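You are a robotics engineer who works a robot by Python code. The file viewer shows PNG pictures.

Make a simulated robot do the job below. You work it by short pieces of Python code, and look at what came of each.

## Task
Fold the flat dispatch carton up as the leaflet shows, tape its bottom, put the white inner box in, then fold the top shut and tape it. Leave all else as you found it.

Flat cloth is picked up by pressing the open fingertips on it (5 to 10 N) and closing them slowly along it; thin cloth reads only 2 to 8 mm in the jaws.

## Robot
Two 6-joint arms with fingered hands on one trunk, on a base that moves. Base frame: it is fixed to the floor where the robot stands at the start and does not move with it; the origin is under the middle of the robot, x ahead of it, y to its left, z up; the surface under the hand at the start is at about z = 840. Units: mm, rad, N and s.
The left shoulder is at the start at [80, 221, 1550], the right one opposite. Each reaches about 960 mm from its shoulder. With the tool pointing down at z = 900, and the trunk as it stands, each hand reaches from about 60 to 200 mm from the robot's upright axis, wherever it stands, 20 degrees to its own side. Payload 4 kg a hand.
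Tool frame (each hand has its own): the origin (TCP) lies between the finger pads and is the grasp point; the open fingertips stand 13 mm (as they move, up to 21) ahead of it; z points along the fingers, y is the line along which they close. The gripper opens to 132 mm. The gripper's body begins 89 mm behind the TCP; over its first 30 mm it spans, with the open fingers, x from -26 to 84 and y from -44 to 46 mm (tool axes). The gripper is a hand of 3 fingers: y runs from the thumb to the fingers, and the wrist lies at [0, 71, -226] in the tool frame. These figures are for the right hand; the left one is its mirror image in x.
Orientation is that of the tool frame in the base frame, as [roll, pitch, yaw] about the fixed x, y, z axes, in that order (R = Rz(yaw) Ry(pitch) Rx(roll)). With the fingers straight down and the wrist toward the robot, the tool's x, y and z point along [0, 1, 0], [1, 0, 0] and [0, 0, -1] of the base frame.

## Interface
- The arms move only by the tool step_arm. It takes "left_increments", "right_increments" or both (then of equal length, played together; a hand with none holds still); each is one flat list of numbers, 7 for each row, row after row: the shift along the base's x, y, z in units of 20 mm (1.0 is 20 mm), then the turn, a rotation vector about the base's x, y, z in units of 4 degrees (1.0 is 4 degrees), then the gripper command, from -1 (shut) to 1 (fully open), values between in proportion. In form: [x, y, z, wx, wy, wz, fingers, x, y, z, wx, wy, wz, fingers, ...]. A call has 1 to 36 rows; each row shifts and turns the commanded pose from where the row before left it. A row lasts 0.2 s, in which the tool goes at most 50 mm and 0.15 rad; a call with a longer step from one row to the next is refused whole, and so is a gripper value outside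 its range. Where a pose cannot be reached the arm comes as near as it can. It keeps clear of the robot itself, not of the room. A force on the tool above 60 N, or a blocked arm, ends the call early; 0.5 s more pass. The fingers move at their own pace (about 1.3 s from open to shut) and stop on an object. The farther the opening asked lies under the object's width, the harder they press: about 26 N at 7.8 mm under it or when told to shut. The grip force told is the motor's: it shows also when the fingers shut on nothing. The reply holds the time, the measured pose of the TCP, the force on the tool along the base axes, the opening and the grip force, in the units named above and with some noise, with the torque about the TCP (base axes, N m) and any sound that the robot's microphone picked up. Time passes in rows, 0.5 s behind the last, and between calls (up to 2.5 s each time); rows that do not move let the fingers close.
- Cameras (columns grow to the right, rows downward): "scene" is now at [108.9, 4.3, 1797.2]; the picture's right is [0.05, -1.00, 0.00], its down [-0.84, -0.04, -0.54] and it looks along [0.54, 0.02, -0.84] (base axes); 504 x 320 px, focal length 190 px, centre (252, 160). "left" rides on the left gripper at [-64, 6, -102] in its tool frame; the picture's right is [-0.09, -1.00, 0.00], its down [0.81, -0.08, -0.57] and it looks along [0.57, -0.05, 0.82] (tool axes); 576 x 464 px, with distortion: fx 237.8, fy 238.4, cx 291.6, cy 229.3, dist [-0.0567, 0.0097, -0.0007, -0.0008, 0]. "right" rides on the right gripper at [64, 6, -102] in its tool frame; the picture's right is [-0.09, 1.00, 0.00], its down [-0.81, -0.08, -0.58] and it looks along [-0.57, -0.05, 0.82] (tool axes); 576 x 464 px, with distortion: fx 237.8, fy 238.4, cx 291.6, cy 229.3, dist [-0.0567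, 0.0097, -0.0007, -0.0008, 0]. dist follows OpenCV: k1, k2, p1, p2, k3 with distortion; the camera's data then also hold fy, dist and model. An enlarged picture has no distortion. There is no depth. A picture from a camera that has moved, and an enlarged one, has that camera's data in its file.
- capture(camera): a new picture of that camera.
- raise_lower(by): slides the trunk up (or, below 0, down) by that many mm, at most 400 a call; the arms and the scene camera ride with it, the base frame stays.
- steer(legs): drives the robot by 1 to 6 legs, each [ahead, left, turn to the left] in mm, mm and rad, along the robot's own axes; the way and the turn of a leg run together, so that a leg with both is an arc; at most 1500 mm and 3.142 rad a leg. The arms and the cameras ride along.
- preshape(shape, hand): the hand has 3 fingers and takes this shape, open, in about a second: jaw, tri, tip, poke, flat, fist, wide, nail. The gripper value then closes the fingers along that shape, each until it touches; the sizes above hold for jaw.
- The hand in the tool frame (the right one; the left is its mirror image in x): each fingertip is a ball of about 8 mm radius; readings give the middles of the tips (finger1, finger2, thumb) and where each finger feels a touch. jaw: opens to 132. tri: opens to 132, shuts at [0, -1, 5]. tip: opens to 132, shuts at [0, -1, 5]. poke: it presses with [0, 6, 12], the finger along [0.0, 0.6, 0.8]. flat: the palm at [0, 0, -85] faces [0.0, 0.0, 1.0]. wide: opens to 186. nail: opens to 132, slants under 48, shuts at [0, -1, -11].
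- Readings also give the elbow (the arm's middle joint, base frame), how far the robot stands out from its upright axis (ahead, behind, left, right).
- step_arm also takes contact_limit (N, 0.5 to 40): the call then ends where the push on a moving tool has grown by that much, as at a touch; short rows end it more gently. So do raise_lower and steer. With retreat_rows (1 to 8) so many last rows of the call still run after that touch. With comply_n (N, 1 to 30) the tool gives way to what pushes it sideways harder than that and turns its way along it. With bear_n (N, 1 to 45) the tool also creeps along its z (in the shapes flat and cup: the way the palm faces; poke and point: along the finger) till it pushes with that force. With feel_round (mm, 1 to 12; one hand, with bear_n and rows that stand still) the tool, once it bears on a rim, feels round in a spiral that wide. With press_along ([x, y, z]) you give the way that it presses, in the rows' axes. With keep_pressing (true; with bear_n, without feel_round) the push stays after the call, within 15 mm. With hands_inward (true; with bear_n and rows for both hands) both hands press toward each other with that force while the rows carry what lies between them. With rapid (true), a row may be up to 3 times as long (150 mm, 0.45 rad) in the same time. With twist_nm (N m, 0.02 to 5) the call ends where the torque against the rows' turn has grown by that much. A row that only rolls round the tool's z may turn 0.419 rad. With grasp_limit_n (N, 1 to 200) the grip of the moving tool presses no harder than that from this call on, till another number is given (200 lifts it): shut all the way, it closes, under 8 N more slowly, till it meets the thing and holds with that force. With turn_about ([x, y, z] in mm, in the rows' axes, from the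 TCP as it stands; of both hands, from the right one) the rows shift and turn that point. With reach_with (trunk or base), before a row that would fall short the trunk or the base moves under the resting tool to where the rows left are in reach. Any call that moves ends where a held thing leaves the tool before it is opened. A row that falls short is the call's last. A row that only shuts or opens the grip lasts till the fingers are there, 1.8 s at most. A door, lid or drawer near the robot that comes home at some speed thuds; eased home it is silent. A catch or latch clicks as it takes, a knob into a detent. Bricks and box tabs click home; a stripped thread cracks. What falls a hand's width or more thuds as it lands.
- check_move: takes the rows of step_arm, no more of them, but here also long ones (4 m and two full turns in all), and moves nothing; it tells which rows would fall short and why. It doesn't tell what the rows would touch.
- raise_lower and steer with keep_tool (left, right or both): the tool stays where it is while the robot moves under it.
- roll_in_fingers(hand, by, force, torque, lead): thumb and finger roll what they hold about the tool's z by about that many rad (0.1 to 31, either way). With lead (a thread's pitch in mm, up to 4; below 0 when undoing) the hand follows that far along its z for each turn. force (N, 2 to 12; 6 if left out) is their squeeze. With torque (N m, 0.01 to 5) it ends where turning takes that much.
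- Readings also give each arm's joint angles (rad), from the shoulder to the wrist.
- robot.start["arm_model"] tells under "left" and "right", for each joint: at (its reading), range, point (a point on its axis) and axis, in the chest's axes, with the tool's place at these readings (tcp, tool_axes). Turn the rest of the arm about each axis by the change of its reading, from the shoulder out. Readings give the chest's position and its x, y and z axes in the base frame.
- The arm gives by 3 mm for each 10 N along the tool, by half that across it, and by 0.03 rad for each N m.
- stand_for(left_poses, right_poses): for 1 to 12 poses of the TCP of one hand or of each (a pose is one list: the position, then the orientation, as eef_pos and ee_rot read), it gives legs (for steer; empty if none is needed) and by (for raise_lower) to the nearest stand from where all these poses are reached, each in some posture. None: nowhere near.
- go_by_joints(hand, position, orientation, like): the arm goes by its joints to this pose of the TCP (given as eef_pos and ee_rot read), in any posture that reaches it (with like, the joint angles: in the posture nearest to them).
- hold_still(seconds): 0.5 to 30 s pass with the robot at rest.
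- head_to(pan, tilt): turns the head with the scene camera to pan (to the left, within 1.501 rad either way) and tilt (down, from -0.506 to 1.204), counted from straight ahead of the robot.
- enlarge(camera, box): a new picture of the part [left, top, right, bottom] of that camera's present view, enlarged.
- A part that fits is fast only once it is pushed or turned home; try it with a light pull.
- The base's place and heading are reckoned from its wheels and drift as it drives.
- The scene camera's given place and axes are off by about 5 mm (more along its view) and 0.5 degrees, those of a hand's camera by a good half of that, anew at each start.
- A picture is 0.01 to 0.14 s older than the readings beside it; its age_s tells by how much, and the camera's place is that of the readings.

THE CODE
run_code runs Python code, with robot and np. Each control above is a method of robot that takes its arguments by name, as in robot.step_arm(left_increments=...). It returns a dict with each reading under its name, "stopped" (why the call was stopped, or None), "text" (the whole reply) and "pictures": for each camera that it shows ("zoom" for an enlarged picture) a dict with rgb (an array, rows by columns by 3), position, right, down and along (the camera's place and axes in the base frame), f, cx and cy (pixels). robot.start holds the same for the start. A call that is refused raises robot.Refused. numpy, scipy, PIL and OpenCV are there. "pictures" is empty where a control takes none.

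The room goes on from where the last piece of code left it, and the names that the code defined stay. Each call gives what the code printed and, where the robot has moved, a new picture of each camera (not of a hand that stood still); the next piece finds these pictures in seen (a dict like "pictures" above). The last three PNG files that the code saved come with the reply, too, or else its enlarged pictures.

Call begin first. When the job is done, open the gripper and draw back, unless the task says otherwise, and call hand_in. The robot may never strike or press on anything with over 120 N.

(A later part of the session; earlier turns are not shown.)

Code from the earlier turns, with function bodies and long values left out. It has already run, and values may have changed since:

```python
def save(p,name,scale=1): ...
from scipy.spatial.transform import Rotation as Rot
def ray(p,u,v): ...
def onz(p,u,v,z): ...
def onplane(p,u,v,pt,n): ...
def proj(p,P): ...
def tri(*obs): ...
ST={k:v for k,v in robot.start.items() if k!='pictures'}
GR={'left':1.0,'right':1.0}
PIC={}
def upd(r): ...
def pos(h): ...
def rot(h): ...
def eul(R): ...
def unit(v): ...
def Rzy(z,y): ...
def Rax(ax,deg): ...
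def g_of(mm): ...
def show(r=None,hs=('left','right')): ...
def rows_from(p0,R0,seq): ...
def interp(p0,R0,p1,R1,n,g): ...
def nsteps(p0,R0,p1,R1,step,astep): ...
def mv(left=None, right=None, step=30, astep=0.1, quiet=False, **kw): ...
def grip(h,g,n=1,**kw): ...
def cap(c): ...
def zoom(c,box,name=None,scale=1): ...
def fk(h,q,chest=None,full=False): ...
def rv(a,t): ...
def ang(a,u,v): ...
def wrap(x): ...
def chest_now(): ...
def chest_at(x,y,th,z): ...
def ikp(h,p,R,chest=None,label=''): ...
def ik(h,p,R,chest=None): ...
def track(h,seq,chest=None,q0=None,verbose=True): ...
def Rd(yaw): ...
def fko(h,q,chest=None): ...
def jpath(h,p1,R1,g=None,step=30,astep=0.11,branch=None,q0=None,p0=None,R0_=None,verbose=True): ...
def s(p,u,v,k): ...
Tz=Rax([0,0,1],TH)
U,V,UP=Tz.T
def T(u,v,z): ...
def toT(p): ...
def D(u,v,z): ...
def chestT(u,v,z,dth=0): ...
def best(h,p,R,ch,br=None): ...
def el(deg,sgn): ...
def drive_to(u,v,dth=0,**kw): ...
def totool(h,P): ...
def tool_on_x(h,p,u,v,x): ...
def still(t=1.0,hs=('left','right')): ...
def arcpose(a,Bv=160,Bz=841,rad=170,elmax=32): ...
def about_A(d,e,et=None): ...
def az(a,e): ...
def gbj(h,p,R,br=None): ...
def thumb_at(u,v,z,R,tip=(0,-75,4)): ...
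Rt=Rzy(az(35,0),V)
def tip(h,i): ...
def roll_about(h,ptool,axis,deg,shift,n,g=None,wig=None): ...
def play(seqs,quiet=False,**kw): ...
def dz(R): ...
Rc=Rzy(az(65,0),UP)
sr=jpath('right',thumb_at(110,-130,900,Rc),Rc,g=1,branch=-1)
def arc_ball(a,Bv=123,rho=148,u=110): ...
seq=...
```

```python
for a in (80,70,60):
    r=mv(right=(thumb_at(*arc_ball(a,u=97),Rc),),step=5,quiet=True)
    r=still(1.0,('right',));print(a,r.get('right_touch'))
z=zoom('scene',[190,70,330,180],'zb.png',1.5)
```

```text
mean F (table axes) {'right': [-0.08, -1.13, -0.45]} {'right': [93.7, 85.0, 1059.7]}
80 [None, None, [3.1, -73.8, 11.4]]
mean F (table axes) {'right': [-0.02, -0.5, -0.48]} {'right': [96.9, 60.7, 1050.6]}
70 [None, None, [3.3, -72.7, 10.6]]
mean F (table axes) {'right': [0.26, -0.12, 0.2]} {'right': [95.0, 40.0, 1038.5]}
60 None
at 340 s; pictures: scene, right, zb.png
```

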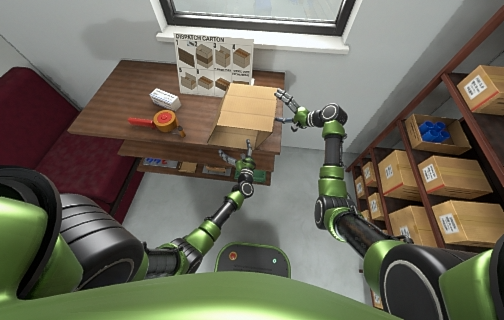

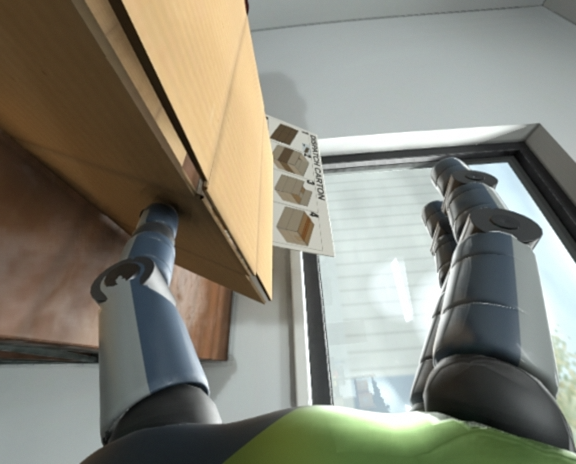

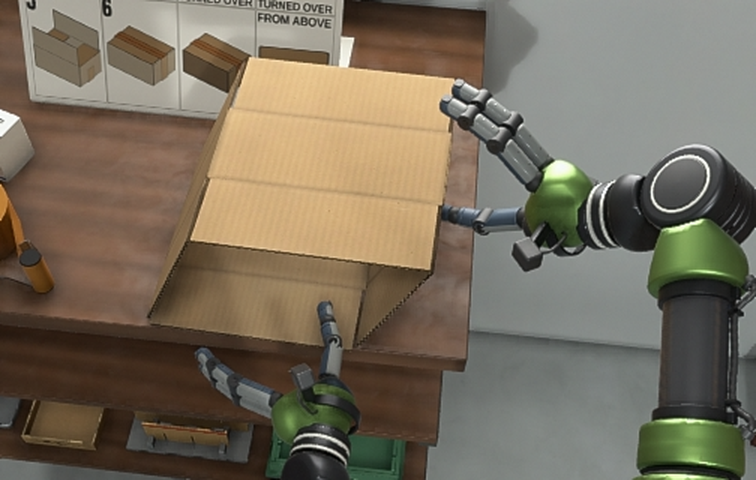

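```python
seq=[(thumb_at(*arc_ball(a,u=97),Rc),Rc,1.0) for a in np.arange(63,100.1,3)]
r=play({'right':seq},quiet=True)
for a0,a1 in ((100,108),(109,117)):
    seq=[(thumb_at(*arc_ball(a,u=97,rho=145),Rc),Rc,1.0) for a in np.arange(a0,a1+.1,1)]
    r=play({'right':seq},contact_limit=4,quiet=True)
    still()
    if r['stopped']: break
z=zoom('scene',[180,70,320,180],'zb.png',1.5)
still(3)
seq=[(thumb_at(*arc_ball(a,u=97,rho=145),Rc),Rc,1.0) for a in np.arange(114,74,-3)]
r=play({'right':seq},quiet=True)
still(2)
Z=zoom('scene',[180,70,320,180],'zb2.png',1.5)
```

```text
mean F (table axes) {'left': [0.48, 0.36, 8.23], 'right': [-0.04, -0.97, 0.03]} {'left': [-5.2, 218.3, 849.9], 'right': [92.7, 155.6, 1055.3]}
mean F (table axes) {'left': [-0.16, 0.06, 8.4], 'right': [0.06, -0.7, 0.02]} {'left': [-5.4, 217.7, 849.9], 'right': [97.0, 178.6, 1046.1]}
mean F (table axes) {'left': [-0.18, -0.18, 8.13], 'right': [0.04, -0.53, 0.58]} {'left': [-5.4, 217.7, 850.0], 'right': [96.9, 178.6, 1046.3]}
mean F (table axes) {'left': [-0.34, 0.26, 8.59], 'right': [-0.15, -0.07, -0.03]} {'left': [-5.2, 218.1, 849.9], 'right': [95.6, 75.4, 1055.3]}
at 358 s; pictures: scene, right, zb.png, zb2.png
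```

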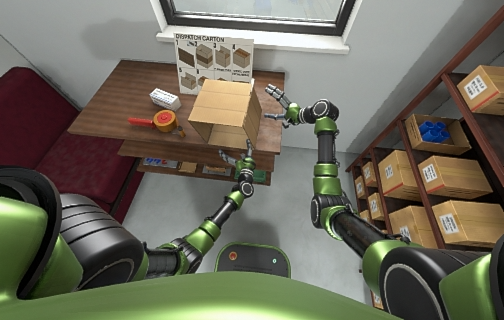

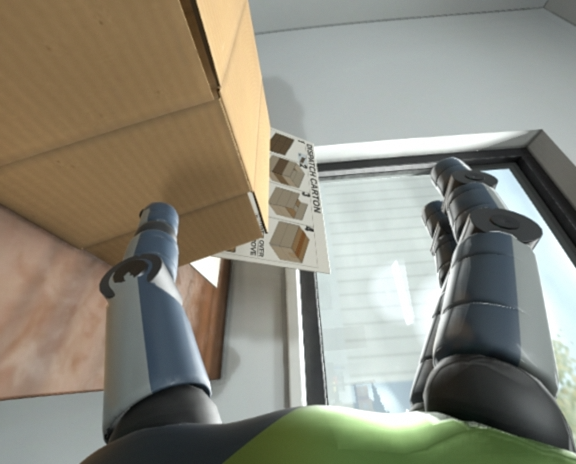

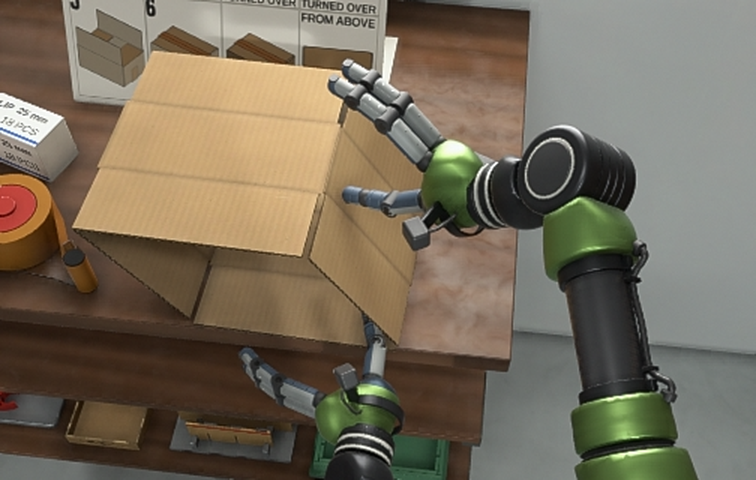

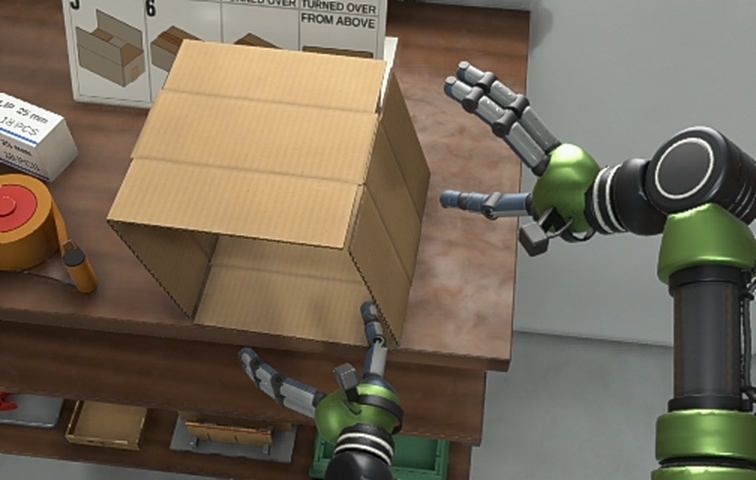

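```python
Bn=onz(Z,398/1.5,345/1.5,841);An=onz(Z,193/1.5,321/1.5,841);Bf=onz(Z,431/1.5,175/1.5,841)
print(toT(Bn),toT(An),toT(Bf))
nrm=np.cross(unit(An-Bn),UP)
Cn=onplane(Z,346/1.5,249/1.5,Bn,nrm);Dn=onplane(Z,108/1.5,219/1.5,Bn,nrm)
print(toT(Cn),toT(Dn),np.linalg.norm(An-Bn),np.linalg.norm(Cn-Bn),np.linalg.norm(Dn-An),np.linalg.norm(Cn-Dn))
for a,b in ((Bn,Cn),(An,Dn)):
    d=b-a;print(np.degrees(np.arctan2(d[2],-d@unit(An-Bn))))
Rv=seen['right']
Cf=onz(Z,385/1.5,60/1.5,Cn[2]);print(toT(Cf),toT(onz(Z,364/1.5,185/1.5,Cn[2])),toT(onz(Z,378/1.5,112/1.5,Cn[2])))
```

```text
[  2.  117.9 841. ] [ 10.1 354.4 841. ] [264.5 101.2 841. ]
[  3.8 170.2 999.2] [  11.9  405.3 1005.2] 236.72164832542583 166.6142869825026 171.87179030732096 235.3116980335677
108.31943071058996
107.2205971162633
[278.5 161.5 999.2] [ 88.  162.7 999.2] [194.5 160.2 999.2]
at 358 s; pictures: none, as the robot has not moved
```

```python
Rc2=Rzy(az(15,0),UP)
def chain(h,pts,step=20,astep=0.08):
    p,R=pos(h),rot(h);seq=[]
    for t in pts:
        t=list(t)+[None]*(3-len(t));p1=p if t[0] is None else np.array(t[0],float);R1=R if t[1] is None else t[1];g=(seq[-1][2] if seq else GR[h]) if t[2] is None else t[2]
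        seq+=interp(p,R,p1,R1,nsteps(p,R,p1,R1,step,astep),g);p,R=p1,R1
    return seq
seq=chain('right',[(thumb_at(-30,70,972,Rc2),Rc2),(thumb_at(-25,188,972,Rc2),),(thumb_at(32,192,972,Rc2),)],step=15)
track('right',seq)
print(robot.check_move(right_increments=rows_from(pos('right'),rot('right'),seq))['text'])
```

```text
right min margin 0.42 at 10/23 [-0.53, -0.12, 0.0, 2.15, -0.22, -1.19, 0.26] jump 0.14 end [-0.7, 0.19, 0.0, 1.79, -0.36, -1.18, 0.44]
every row is in reach
right fingertips at the last pose, as now bent (base frame): [[613.0, -149.0, 1119.0], [622.0, -171.0, 1119.0], [618.0, -160.0, 970.0]]
at 358 s; pictures: scene
```

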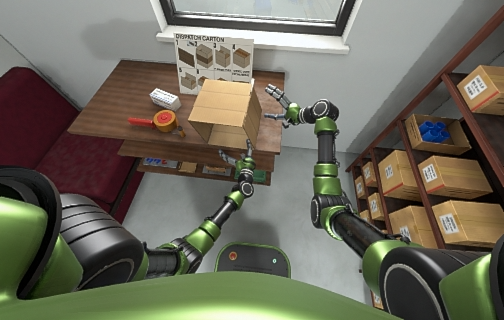

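```python
r=play({'right':seq},quiet=True)
def in_ball(a,rho=133,u=32):
    a=np.radians(a);return (u,119-rho*np.cos(a)+12*np.sin(a),842+rho*np.sin(a)+12*np.cos(a))
def measure_alpha(name='zb2.png'):
    return zoom('scene',[180,70,320,180],name,1.5)
seq=[(thumb_at(*in_ball(a),Rc2),Rc2,1.0) for a in np.arange(114,75,-2)]
r=play({'right':seq},contact_limit=4,quiet=True)
still(1.5)
measure_alpha('zb.png')
seq=[(thumb_at(*in_ball(a),Rc2),Rc2,1.0) for a in np.arange(78,112,3)]
r=play({'right':seq},quiet=True)
still(1.5)
Z=measure_alpha()
```

```text
mean F (table axes) {'left': [0.32, -0.05, 8.08], 'right': [-0.04, 0.45, 0.11]} {'left': [-5.8, 217.6, 850.0], 'right': [27.1, 98.8, 1050.2]}
mean F (table axes) {'left': [-0.14, -0.41, 8.11], 'right': [-0.15, -0.16, 0.16]} {'left': [-5.5, 217.9, 849.9], 'right': [27.8, 174.4, 1036.0]}
at 375 s; pictures: scene, right, zb.png, zb2.png
```

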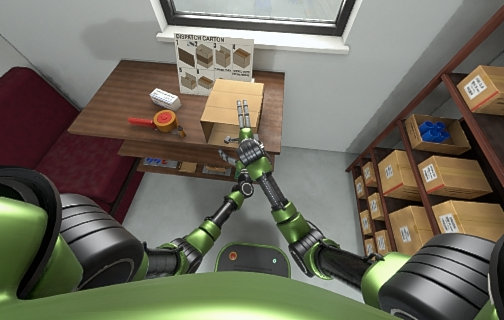

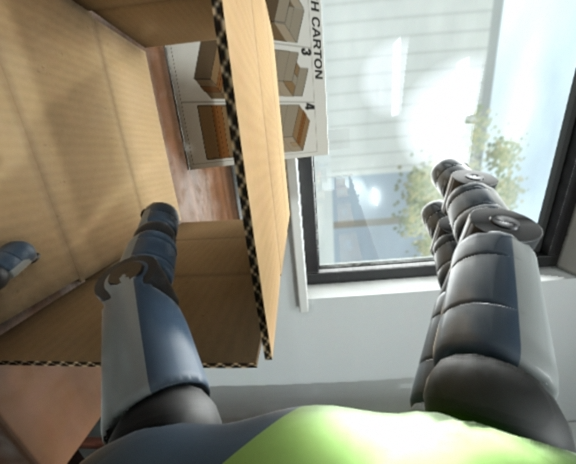

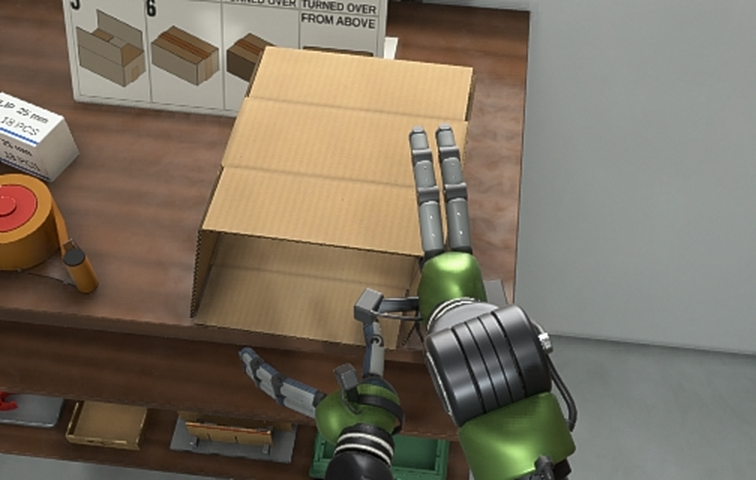

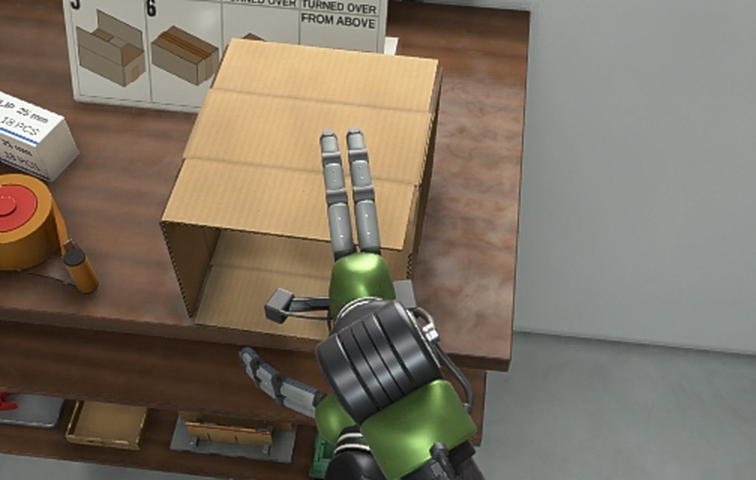

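```python
def alpha(Z,C,Dd):
    Cn=onplane(Z,C[0]/1.5,C[1]/1.5,Bn,nrm);Dn=onplane(Z,Dd[0]/1.5,Dd[1]/1.5,Bn,nrm)
    print(toT(Cn),toT(Dn))
    for a,b in ((Bn,Cn),(An,Dn)):
        d=b-a;print(np.degrees(np.arctan2(d[2],-d@unit(An-Bn))))
alpha(Z,(403,249),(161,221))
```

```text
[   1.9  115.4 1007.9] [  10.   351.4 1010.3]
89.16187555959897
88.96140399882715
at 375 s; pictures: none, as the robot has not moved
```

```python
r=mv(right=(thumb_at(-40,175,975,Rc2),),step=10,quiet=True)
r=mv(right=(thumb_at(-30,0,1000,Rc),Rc),step=25,quiet=True)
r=mv(left=(pos('left')+D(0,0,12),),step=3,quiet=True)
r=mv(left=(thumb_at(-50,170,880,Rt),Rt),step=10,quiet=True)
def side(h,roll,e=0,yaw=0):
    sg=-1 if h=='left' else 1
    R=Rzy(el(e,sg),-U)
    R=Rax(V,roll)@R if roll else R
    return Rax(UP,yaw)@R if yaw else R
print((side('left',90)[:,1])@Tz,(side('right',90)[:,1])@Tz)
for bu in (-330,-400,-470):
  for zc in (1400,1480,1560):
    ch=chestT(bu,228,zc)
    print(bu,zc,[[round(best(h,T(u,228+sg*130,zz),side(h,ro),ch,-1)[0],2) for u,zz,ro in ((137,935,30),(137,1020,75),(137,985,120),(137,935,45),(137,985,135))] for h,sg in (('left',1),('right',-1))])
Z=zoom('scene',[180,70,320,180],'zb.png',1.5)
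```

```text
[0. 0. 1.] [0. 0. 1.]
-330 1400 [[0.32, 0.15, -0.23, 0.57, -0.35], [0.32, 0.14, -0.23, 0.57, -0.35]]
-330 1480 [[0.07, 0.29, -0.07, 0.37, -0.2], [0.07, 0.28, -0.07, 0.37, -0.2]]
-330 1560 [[-0.04, 0.44, 0.13, 0.09, 0.03], [-0.04, 0.44, 0.13, 0.09, 0.02]]
-400 1400 [[0.32, 0.21, -0.15, 0.59, -0.27], [0.32, 0.21, -0.15, 0.59, -0.27]]
-400 1480 [[0.05, 0.35, 0.02, 0.35, -0.09], [0.05, 0.35, 0.02, 0.35, -0.09]]
-400 1560 [[0.15, 0.51, 0.27, -0.04, -9], [0.15, 0.51, 0.28, -0.04, -9]]
-470 1400 [[0.27, 0.29, -0.04, 0.55, -0.14], [0.27, 0.29, -0.04, 0.55, -0.14]]
-470 1480 [[-0.07, 0.44, 0.23, 0.25, -9], [-0.07, 0.44, 0.23, 0.25, -9]]
-470 1560 [[-9, 0.63, -9, -9, -9], [-9, 0.63, -9, -9, -9]]
at 383 s; pictures: scene, right, left, zb.png
```

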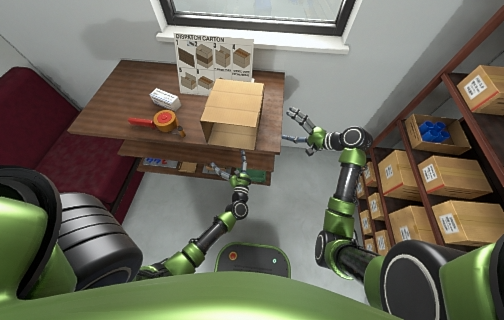

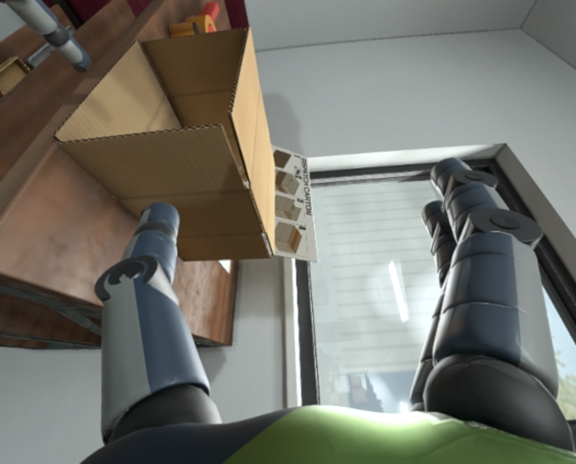

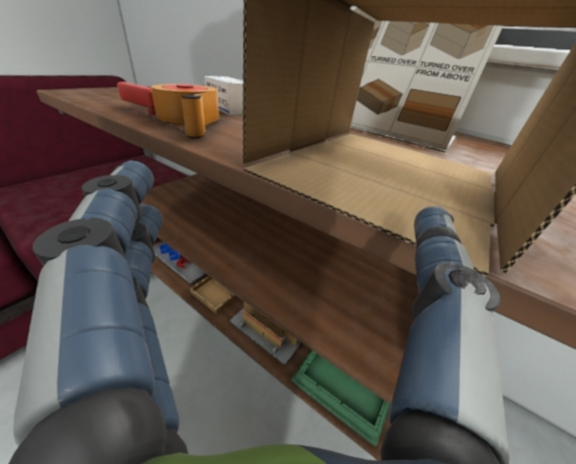

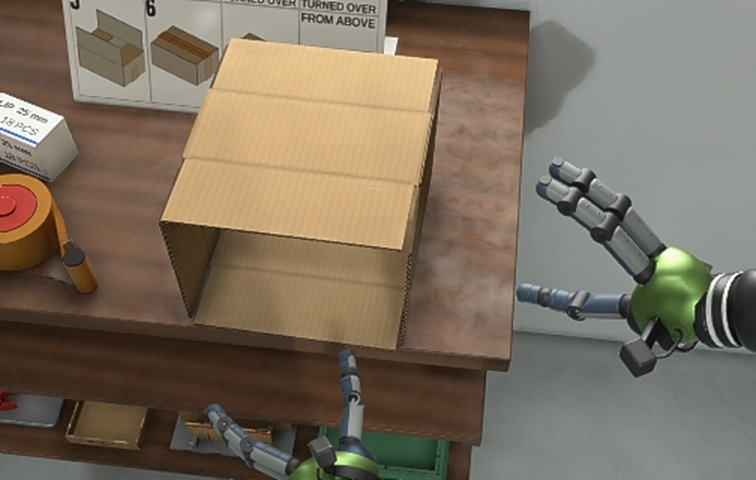

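```python
r=mv(left=(thumb_at(-90,200,920,Rt),Rt),step=20,quiet=True)
upd(robot.raise_lower(by=90))
print(ST['chest position'],toT(pos('left')),toT(pos('right')))
Ls=side('left',35);Rs=side('right',35)
r=gbj('left',T(-90,290,1080),side('left',50),br=-1)
sr=jpath('right',T(-60,-120,1060),side('right',50),g=g_of(50),branch=-1)
r=play({'right':sr})
r=grip('left',g_of(50))
```

```text
[-6.4, -334.9, 1469.3] [-138.2  257.8 1008.8] [ -29.8   -5.3 1160.4]
left p [ 486.7  -71.3 1079.8] z [0.09, -1.0, 0.0] y [-0.64, -0.06, 0.77] F [0.5, 0.3, 0.3] T [-0.03, 0.02, 0.01] open 131.5 gf 0.1 q [0.52, 0.18, 0.0, 1.59, 1.07, -1.69, -2.24]
right n 8 margin 0.42 q1 [0.44, 0.21, 0.0, 1.49, 1.05, -1.58, -2.26] tcp range [ 552.7 -477.8 1060. ] [ 572.5 -371.3 1152.5] tips range [ 497.8 -469.5  995.7] [ 605.3 -358.1 1236.5]
right p [ 552.  -478.5 1058.8] z [-0.09, 1.0, 0.01] y [-0.64, -0.06, 0.77] F [-0.6, -0.1, 0.4] T [0.0, -0.01, 0.0] open 50.2 gf 0.1 q [0.45, 0.21, 0.0, 1.48, 1.06, -1.59, -2.27]
right joints allow a turn about the tool's z of: [0.698, -0.698]
left p [ 487.2  -72.2 1080.7] z [0.09, -1.0, 0.0] y [-0.64, -0.06, 0.77] F [0.2, -0.9, 0.7] T [-0.03, -0.02, -0.02] open 49.6 gf 0.1 q [0.52, 0.18, 0.0, 1.59, 1.07, -1.69, -2.24]
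left_mean force: [-0.11, -0.08, -0.07] | right_mean force: [0.12, -0.14, -0.09] | left joints allow a turn about the tool's z of: [0.698, -0.524]
at 394 s; pictures: scene, right, left
```

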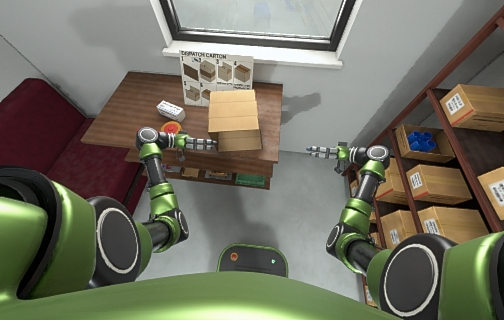

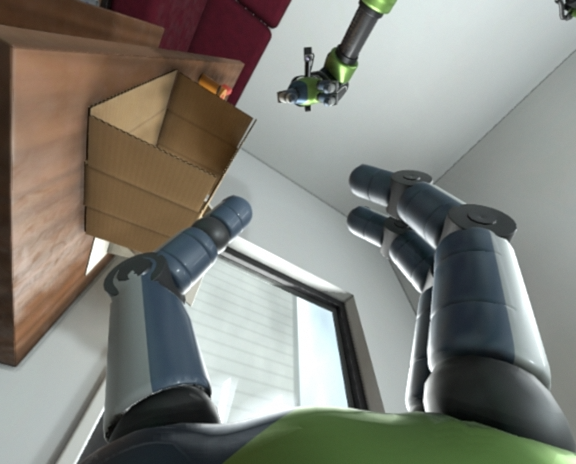

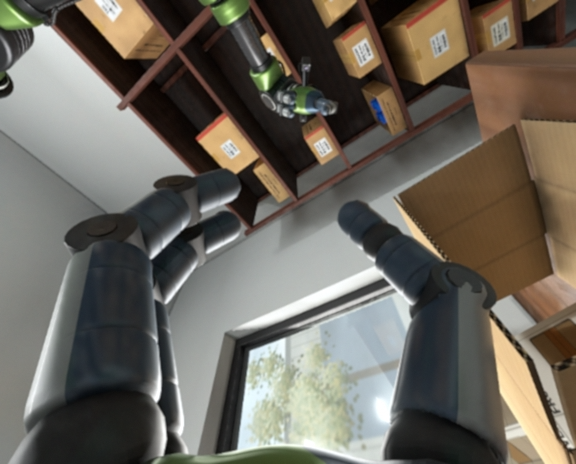

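```python
r=drive_to(-600,228)
r=drive_to(-440,228)
r=upd(robot.head_to(pan=0.0,tilt=1.05))
print(ST['chest position'])
Z=zoom('scene',[195,85,315,195],'zb.png',1.8)
```

```text
left p [ 480.4   86.9 1081.4] z [0.09, -1.0, 0.0] y [-0.64, -0.06, 0.77] F [0.8, 0.4, -0.4] T [-0.02, 0.01, 0.01] open 50.1 gf 0.0 q [0.52, 0.18, 0.0, 1.59, 1.07, -1.69, -2.24]
right p [ 542.5 -320.  1059.6] z [-0.09, 1.0, 0.0] y [-0.64, -0.06, 0.77] F [-0.4, -0.3, 0.2] T [0.0, -0.02, -0.01] open 50.4 gf 0.1 q [0.44, 0.21, 0.0, 1.49, 1.06, -1.59, -2.27]
[-15.3, -179.1, 0.091]
left p [ 638.2   99.4 1079.2] z [0.09, -1.0, -0.0] y [-0.64, -0.06, 0.77] F [0.0, -0.1, -0.2] T [0.0, -0.01, 0.04] open 50.1 gf 0.0 q [0.52, 0.18, 0.0, 1.58, 1.07, -1.69, -2.24]
right p [ 700.8 -305.7 1058.8] z [-0.09, 1.0, 0.0] y [-0.64, -0.06, 0.77] F [-0.1, 0.6, -0.7] T [0.0, 0.02, -0.01] open 50.4 gf 0.1 q [0.44, 0.21, 0.0, 1.48, 1.06, -1.59, -2.27]
[144.6, -163.9, 0.088]
[143.8, -163.1, 1467.9]
at 399 s; pictures: scene, right, left, zb.png
```

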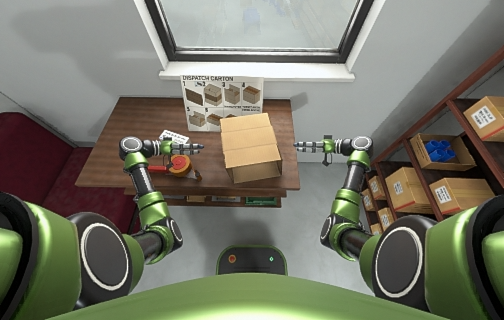

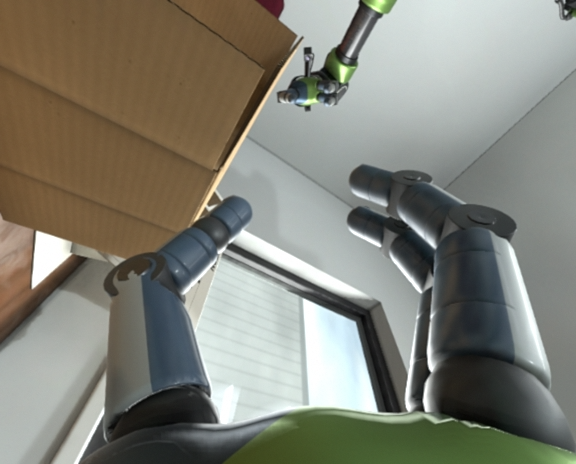

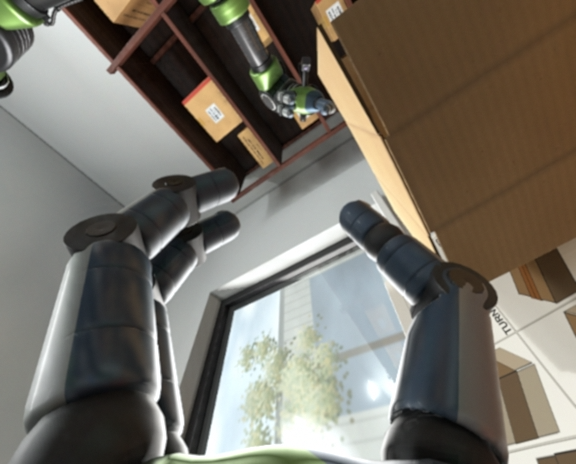

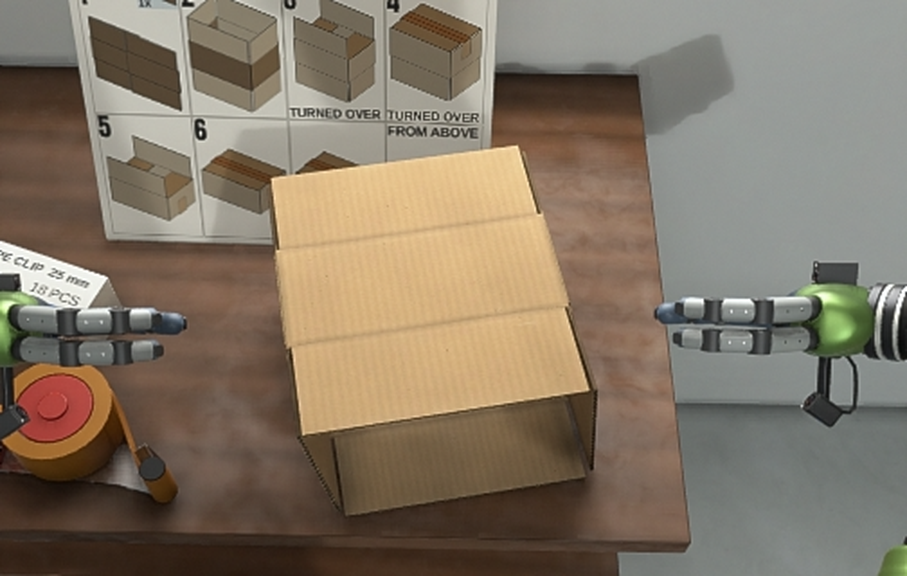

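```python
k=1.8
P={n:toT(onz(Z,uv[0]/k,uv[1]/k,z)) for n,uv,z in (('TnL',(302,435),1012),('TnR',(589,392),1012),('TfL',(272,178),1012),('TfR',(518,146),1012),('BnL',(346,515),842),('BnR',(586,477),842),('leafL',(106,240),840),('tcorner',(690,541),840),('roller',(152,467),898),('tedge',(10,531),840))}
for n,p in P.items(): print(n,p)
print('centre',(P['TnL']+P['TnR']+P['TfL']+P['TfR'])/4)
d=P['TfL']-P['TnL']+P['TfR']-P['TnR'];print(np.degrees(np.arctan2(d[1],d[0])),np.linalg.norm(d)/2)
d=P['TnL']-P['TnR']+P['TfL']-P['TfR'];print(np.degrees(np.arctan2(-d[0],d[1])),np.linalg.norm(d)/2)
```

```text
TnL [  19.8  337.5 1012. ]
TnR [  59.3  107.2 1012. ]
TfL [ 287.2  383.7 1012. ]
TfR [ 327.2  154.3 1012. ]
BnL [ 22.7 316.4 842. ]
BnR [ 62.3  87.3 842. ]
leafL [351.2 598.  840. ]
tcorner [ -2.2  -5.1 840. ]
roller [ 45.9 488.6 898. ]
tedge [  7.1 630.5 840. ]
centre [ 173.4  245.7 1012. ]
9.895779852143862 271.7209263977608
9.809340117636484 233.21522004758503
at 399 s; pictures: none, as the robot has not moved
```

```python
cen=np.array([175,236.]);yw=10;vv=np.array([-np.sin(np.radians(yw)),np.cos(np.radians(yw))])
def sp(sg,d,z): return T(*(cen+sg*d*vv),z)
Ls=side('left',38,yaw=yw);Rs=side('right',38,yaw=yw)
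for h,sg,R in (('left',1,Ls),('right',-1,Rs)):
    ikp(h,sp(sg,140,950),R)
sl=chain('left',[(sp(1,165,1040),Ls),(sp(1,150,985),),(sp(1,143,952),)],step=15)
sr=chain('right',[(sp(-1,165,1040),Rs),(sp(-1,150,985),),(sp(-1,143,952),)],step=15)
track('left',sl);track('right',sr)
```

```text
left [(0.93, [0.31, 0.21, 0.0, 1.13, -1.91, 1.08, 0.49]), (0.35, [0.31, 0.21, 0.0, 1.13, 1.23, -1.08, -2.65])]
 right []
left min margin 0.36 at 13/14 [0.32, 0.21, 0.0, 1.14, 1.22, -1.09, -2.64] jump 0.07 end [0.32, 0.21, 0.0, 1.14, 1.22, -1.09, -2.64]
right unreachable at 12 [ 794.  -245.3  974. ]
at 399 s; pictures: none, as the robot has not moved
```

```python
for bu,bv,zc in ((-390,220,1468),(-390,200,1490),(-360,220,1490),(-400,200,1450),(-370,200,1500)):
    ch=chestT(bu,bv,zc);out=[]
    for h,sg in (('left',1),('right',-1)):
        out.append([round(best(h,p,R,ch,-1)[0],2) for p,R in ((sp(sg,143,950),side(h,38,yaw=yw)),(T(150,200+sg*132,1035),side(h,38)),(T(150,200+sg*132,1035),side(h,110)),(T(150,200+sg*132,1000),side(h,128)),(T(150,200+sg*132,975),side(h,128)))])
    print(bu,bv,zc,out)
```

```text
-390 220 1468 [[0.37, 0.58, -0.01, -0.08, -0.02], [0.12, 0.53, -0.06, -0.13, -0.06]]
-390 200 1490 [[0.27, 0.49, 0.01, -0.05, 0.02], [0.04, 0.49, 0.01, -0.05, 0.02]]
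-360 220 1490 [[0.3, 0.52, 0.0, -0.08, -0.02], [0.09, 0.48, -0.05, -0.12, -0.06]]
-400 200 1450 [[0.4, 0.6, -0.05, -0.13, -0.07], [0.2, 0.6, -0.05, -0.13, -0.07]]
-370 200 1500 [[0.24, 0.47, 0.01, -0.06, 0.01], [0.05, 0.47, 0.01, -0.06, 0.01]]
at 399 s; pictures: none, as the robot has not moved
```

```python
for bu,bv in ((-390,205),(-370,205)):
  for zc in (1545,1570):
    ch=chestT(bu,bv,zc);out=[]
    for h,sg in (('left',1),('right',-1)):
        out.append([round(best(h,p,R,ch,-1)[0],2) for p,R in ((T(130,205+sg*132,950+zc-1440),side(h,38)),(T(130,205+sg*132,1040),side(h,80)),(T(130,205+sg*132,1035),side(h,110)),(T(130,205+sg*132,1000),side(h,128)),(T(130,205+sg*132,975),side(h,128)))])
    print(bu,bv,zc,out,[round(best(h,sp(sg,143,950),side(h,38,yaw=yw),chestT(bu,bv,1440),-1)[0],2) for h,sg in (('left',1),('right',-1))])
```

```text
-390 205 1545 [[0.4, 0.37, 0.11, 0.08, 0.2], [0.4, 0.37, 0.11, 0.08, 0.19]] [0.44, 0.26]
-390 205 1570 [[0.4, 0.42, 0.17, 0.2, -9], [0.4, 0.42, 0.17, 0.19, -9]] [0.44, 0.26]
-370 205 1545 [[0.4, 0.35, 0.08, 0.03, 0.12], [0.4, 0.35, 0.08, 0.03, 0.12]] [0.44, 0.29]
-370 205 1570 [[0.4, 0.4, 0.14, 0.12, 0.27], [0.4, 0.4, 0.14, 0.12, 0.28]] [0.44, 0.29]
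at 399 s; pictures: none, as the robot has not moved
```

```python
r=drive_to(-380,205)
upd(robot.raise_lower(by=-25))
print(ST['chest position'],toT(pos('left')),toT(pos('right')))
sl=chain('left',[(sp(1,175,1040),Ls),(sp(1,152,985),),(sp(1,146,955),)],step=15)
sr=chain('right',[(sp(-1,175,1040),Rs),(sp(-1,152,985),),(sp(-1,146,955),)],step=15)
track('left',sl);track('right',sr)
r=play({'left':sl,'right':sr},contact_limit=5)
Z=zoom('scene',[175,85,335,205],'zb.png',1.8)
```

```text
left p [ 695.    82.3 1080.7] z [0.09, -1.0, 0.0] y [-0.64, -0.06, 0.77] F [-0.8, 0.7, -0.1] T [0.02, -0.02, 0.05] open 50.1 gf 0.0 q [0.52, 0.18, 0.0, 1.59, 1.07, -1.69, -2.24]
right p [ 758.6 -323.7 1060.3] z [-0.09, 1.0, 0.0] y [-0.64, -0.06, 0.76] F [0.2, -0.2, 0.0] T [0.02, -0.02, -0.02] open 50.4 gf 0.0 q [0.45, 0.21, 0.0, 1.49, 1.06, -1.59, -2.27]
[205.0, -183.3, 0.089]
[206.0, -181.5, 1445.0] [ 131.6  424.4 1056.3] [ 161.2   14.6 1034.7]
left min margin 0.39 at 0/11 [0.52, 0.15, 0.0, 1.61, 1.08, -1.62, -2.27] jump 0.08 end [0.43, 0.05, 0.0, 1.41, 1.17, -1.23, -2.57]
right min margin 0.26 at 11/12 [0.25, 0.39, 0.0, 0.97, 1.2, -1.34, -2.74] jump 0.06 end [0.25, 0.39, 0.0, 0.97, 1.2, -1.34, -2.74]
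left p [720.3  39.  953.2] z [0.26, -0.97, 0.0] y [-0.76, -0.2, 0.61] F [-0.1, -0.2, 0.0] T [0.0, 0.01, -0.01] open 50.2 gf 0.1 q [0.43, 0.06, 0.0, 1.41, 1.18, -1.23, -2.58]
right p [ 794.7 -245.   956.6] z [-0.25, 0.97, -0.0] y [-0.76, -0.2, 0.62] F [0.4, 0.1, -0.1] T [0.0, 0.03, 0.0] open 50.4 gf 0.0 q [0.26, 0.38, 0.0, 0.98, 1.19, -1.34, -2.74]
left joints allow a turn about the tool's z of: [0.349, -1.396] | right joints allow a turn about the tool's z of: [1.396, -0.175]
at 409 s; pictures: scene, right, left, zb.png
```

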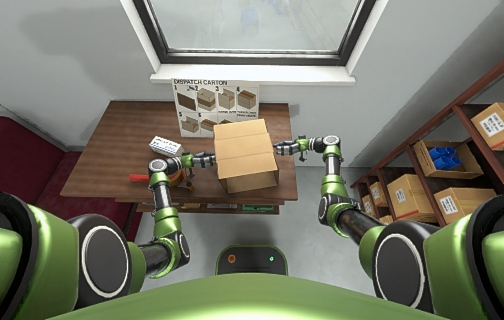

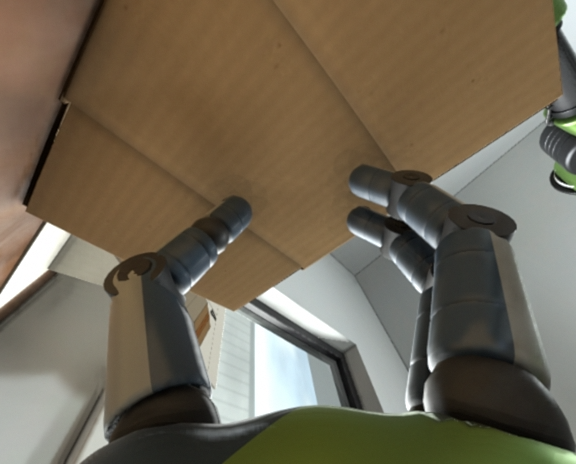

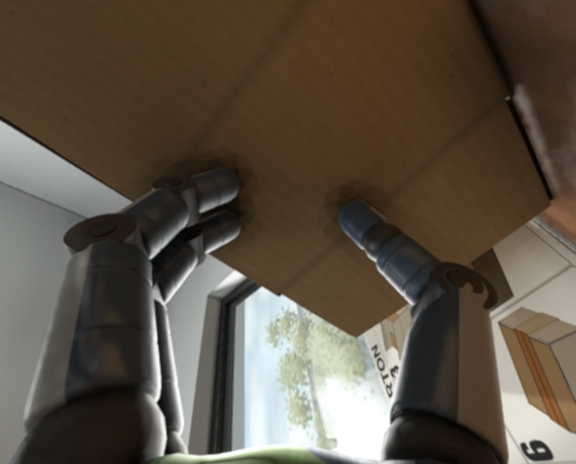

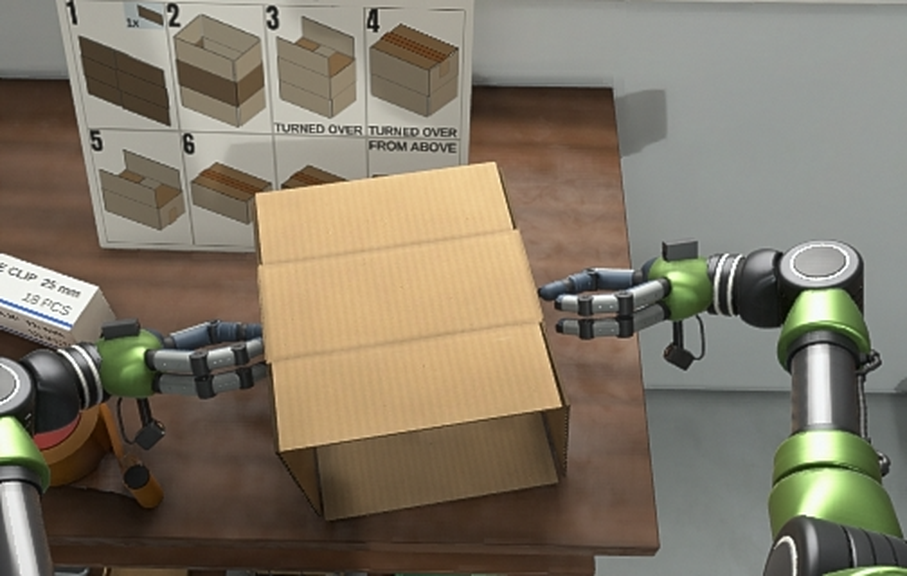

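```python
def both(rows6,n_bear=7,**kw):
    # rows6: list of (shift mm, rotvec deg) for the middle point
    fl=lambda h:[float(x) for s_,w in rows6 for x in list(np.array(s_,float)/20)+list(np.array(w,float)/4)+[GR[h]]]
    mid=(pos('left')-pos('right'))/2
    r=upd(robot.step_arm(left_increments=fl('left'),right_increments=fl('right'),hands_inward=True,bear_n=n_bear,turn_about=[float(x) for x in mid],**kw))
    show(r);print('mid',toT((pos('left')+pos('right'))/2),'dist',np.linalg.norm(pos('left')-pos('right')));return r
r=both([([0,0,0],[0,0,0])]*12)
Z=zoom('scene',[175,85,335,205],'zb.png',1.8)
```

```text
left p [722.   31.4 954.6] z [0.26, -0.97, 0.0] y [-0.76, -0.2, 0.62] F [-2.0, 6.9, -0.8] T [-0.06, -0.02, 0.02] open 49.2 gf 0.1 q [0.41, 0.05, 0.0, 1.41, 1.18, -1.21, -2.57]
right p [ 792.7 -237.   956.3] z [-0.26, 0.97, -0.0] y [-0.76, -0.2, 0.62] F [2.8, -6.4, 0.7] T [0.02, -0.01, 0.12] open 49.2 gf 0.1 q [0.24, 0.37, 0.0, 1.0, 1.2, -1.34, -2.73]
left_mean force: [-1.19, 4.69, -0.34] | left_touch: [-, [14.2, 31.7, 15.4], [3.0, -37.2, 15.3]] | right_mean force: [1.04, -4.78, 0.18] | right_touch: [[13.9, 32.8, 13.6], [-8.5, 33.0, 15.1], [4.8, -37.3, 14.0]] | left joints allow a turn about the tool's z of: [0.349, -1.396] | right joints allow a turn about the tool's z of: [1.396, -0.175]
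mid [176.6 235.7 955.5] dist 277.5606960648427
at 412 s; pictures: scene, right, left, zb.png
```

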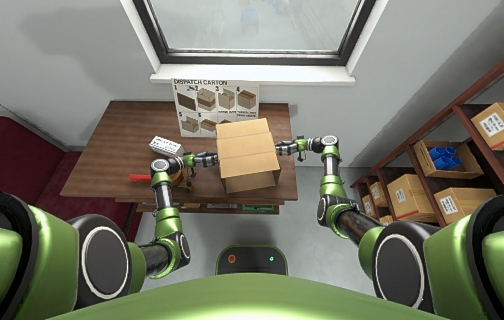

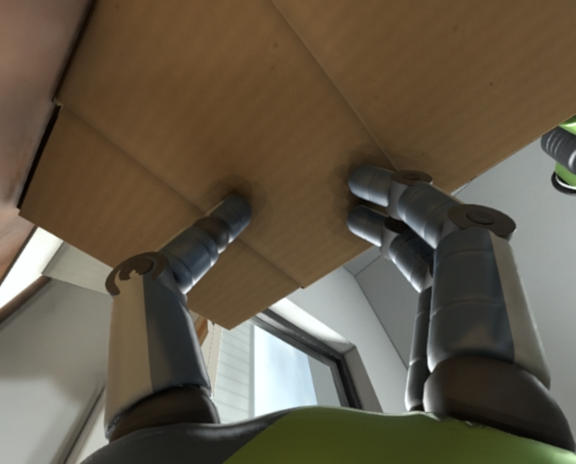

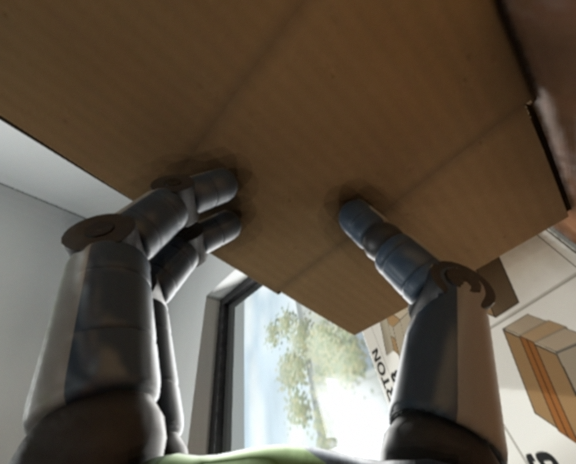

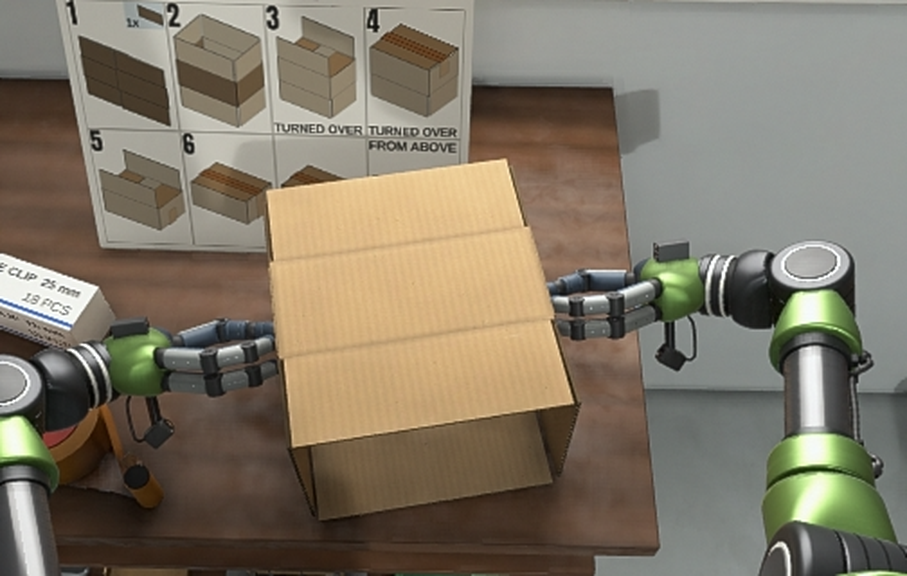

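```python
r=both([([0,0,5],[0,0,0])]*5,n_bear=8)
r=both([(D(-4.6,-3.1,0),[0,0,-1])]*10,n_bear=8)
r=upd(robot.raise_lower(by=120));show(r)
still()
print('mid',toT((pos('left')+pos('right'))/2),ST['chest position'])
Z=zoom('scene',[175,85,335,205],'zb.png',1.8)
```

```text
left p [722.8  31.6 978.1] z [0.26, -0.97, 0.0] y [-0.76, -0.2, 0.61] F [-2.5, 8.7, -0.5] T [-0.18, -0.05, -0.13] open 49.1 gf 0.1 q [0.41, 0.04, 0.0, 1.5, 1.16, -1.24, -2.5]
right p [ 791.6 -236.7  982.2] z [-0.26, 0.97, -0.0] y [-0.76, -0.2, 0.61] F [1.8, -8.4, -0.8] T [0.07, 0.0, 0.15] open 50.4 gf 0.0 q [0.24, 0.35, 0.0, 1.11, 1.18, -1.37, -2.65]
left_touch: [[-10.4, 34.7, 15.3], [12.9, 32.5, 15.0], [2.3, -36.7, 13.6]] | right_touch: [[11.4, 34.0, 13.6], [-10.8, 34.0, 13.5], [0.5, -36.9, 14.1]] | left joints allow a turn about the tool's z of: [0.349, -1.396] | right joints allow a turn about the tool's z of: [1.571, -0.175]
mid [176.4 236.  980.2] dist 277.01108281077853
left p [703.5   1.2 979.2] z [0.08, -1.0, 0.0] y [-0.78, -0.07, 0.62] F [0.0, 8.4, 0.1] T [-0.07, 0.02, -0.01] open 50.1 gf 0.1 q [0.36, 0.07, 0.0, 1.47, 1.17, -1.35, -2.55]
right p [ 724.4 -274.9  981.1] z [-0.09, 1.0, -0.0] y [-0.79, -0.07, 0.61] F [0.2, -8.0, -0.5] T [-0.02, -0.02, 0.14] open 50.2 gf 0.0 q [0.37, 0.06, 0.0, 1.49, 1.16, -1.36, -2.55]
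left_touch: [-, [13.0, 32.9, 14.5], [2.1, -36.7, 14.0]] | right_touch: [[11.9, 33.4, 14.2], -, [-0.4, -37.6, 13.7]] | left joints allow a turn about the tool's z of: [0.349, -1.222] | right joints allow a turn about the tool's z of: [1.222, -0.349]
mid [130.4 205.6 980.2] dist 276.89642467897625
left p [ 703.8   -0.2 1099.3] z [0.08, -1.0, 0.01] y [-0.78, -0.06, 0.62] F [-0.4, 8.9, -0.1] T [-0.17, 0.03, -0.06] open 49.4 gf 0.0 q [0.36, 0.06, 0.0, 1.48, 1.17, -1.36, -2.54]
right p [ 725.4 -275.3 1099.9] z [-0.09, 1.0, -0.0] y [-0.79, -0.07, 0.61] F [0.0, -9.6, -1.3] T [0.1, -0.03, 0.3] open 50.1 gf 0.0 q [0.37, 0.06, 0.0, 1.49, 1.16, -1.37, -2.54]
left_touch: [-, [11.9, 34.5, 15.1], [1.0, -36.3, 14.5]] | right_touch: [[11.7, 32.2, 13.3], [-13.3, 32.9, 12.9], -]
mean F (table axes) {'left': [0.6, 7.85, -0.76], 'right': [-0.58, -8.26, -0.8]} {'left': [131.7, 342.3, 1099.4], 'right': [129.5, 67.0, 1100.4]}
mid [ 130.6  204.6 1099.9] [206.8, -182.3, 1560.4]
at 419 s; pictures: scene, right, left, zb.png
```

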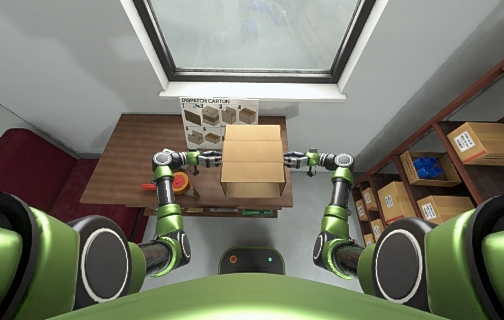

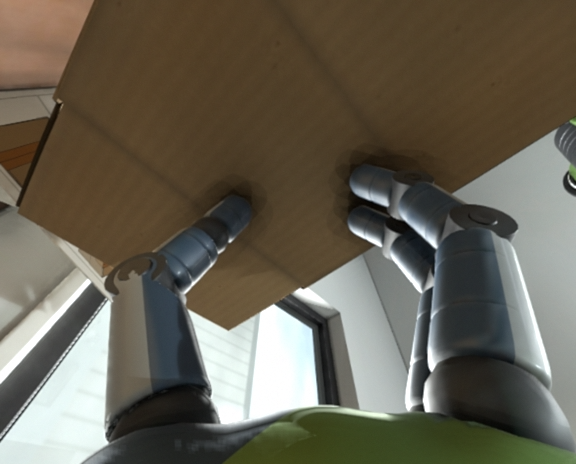

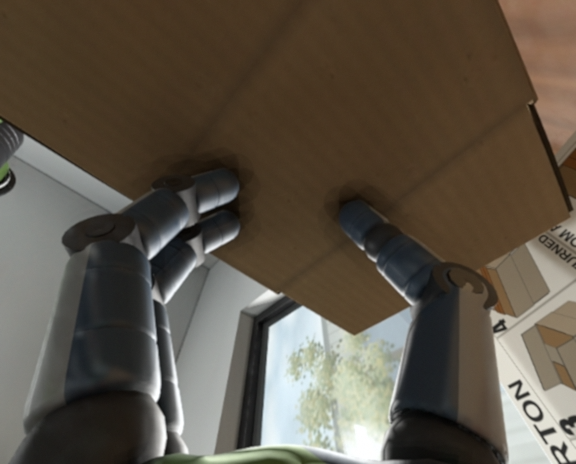

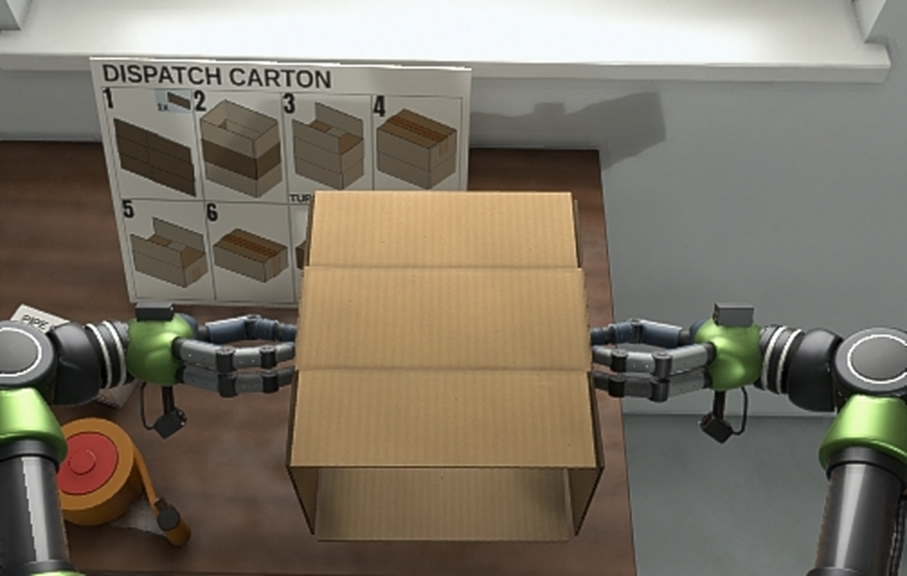

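```python
rows=[(D(1,0,-55/15),V*3) for i in range(15)]+[(D(0.5,0,-20/9),V*3) for i in range(9)]+[(D(0,0,-25/6),V*3) for i in range(6)]
# predicted margins
for h in ('left','right'):
    p,R=pos(h),rot(h);seq=[]
    for s_,w in rows:
        p=p+s_;R=Rot.from_rotvec(np.radians(w)).as_matrix()@R;seq.append((p,R,0))
    track(h,seq)
r=both(rows,n_bear=8)
Z=zoom('scene',[185,95,320,215],'zb.png',1.8)
```

```text
left unreachable at 29 [722.8   1.2 999.4]
right min margin 0.18 at 26/30 [0.29, 0.47, 0.0, 0.7, 0.73, -1.83, -1.68] jump 0.15 end [0.28, 0.62, 0.0, 0.37, 0.7, -1.79, -1.68]
left p [721.7   1.4 998.2] z [0.09, -1.0, -0.0] y [0.61, 0.05, 0.79] F [-0.6, 7.7, -0.2] T [-0.13, 0.04, 0.25] open 49.8 gf 0.1 q [0.28, 0.62, 0.0, 0.37, 0.7, -1.78, -1.68]
right p [ 747.1 -273.3 1001.4] z [-0.08, 1.0, 0.0] y [0.62, 0.05, 0.79] F [0.3, -6.9, 0.1] T [0.12, -0.03, -0.11] open 51.0 gf 0.1 q [0.29, 0.63, 0.0, 0.35, 0.7, -1.78, -1.69]
left_touch: [-, [11.4, 34.4, 13.6], [0.6, -37.5, 13.8]] | right_touch: [[12.2, 32.3, 14.4], [-11.0, 33.2, 13.3], [-0.1, -37.1, 14.2]] | left joints allow a turn about the tool's z of: [1.571, 0.0] | right joints allow a turn about the tool's z of: [0.0, 0.0]
mid [150.8 204.7 999.8] dist 275.8903586572028
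at 426 s; pictures: scene, right, left, zb.png
```

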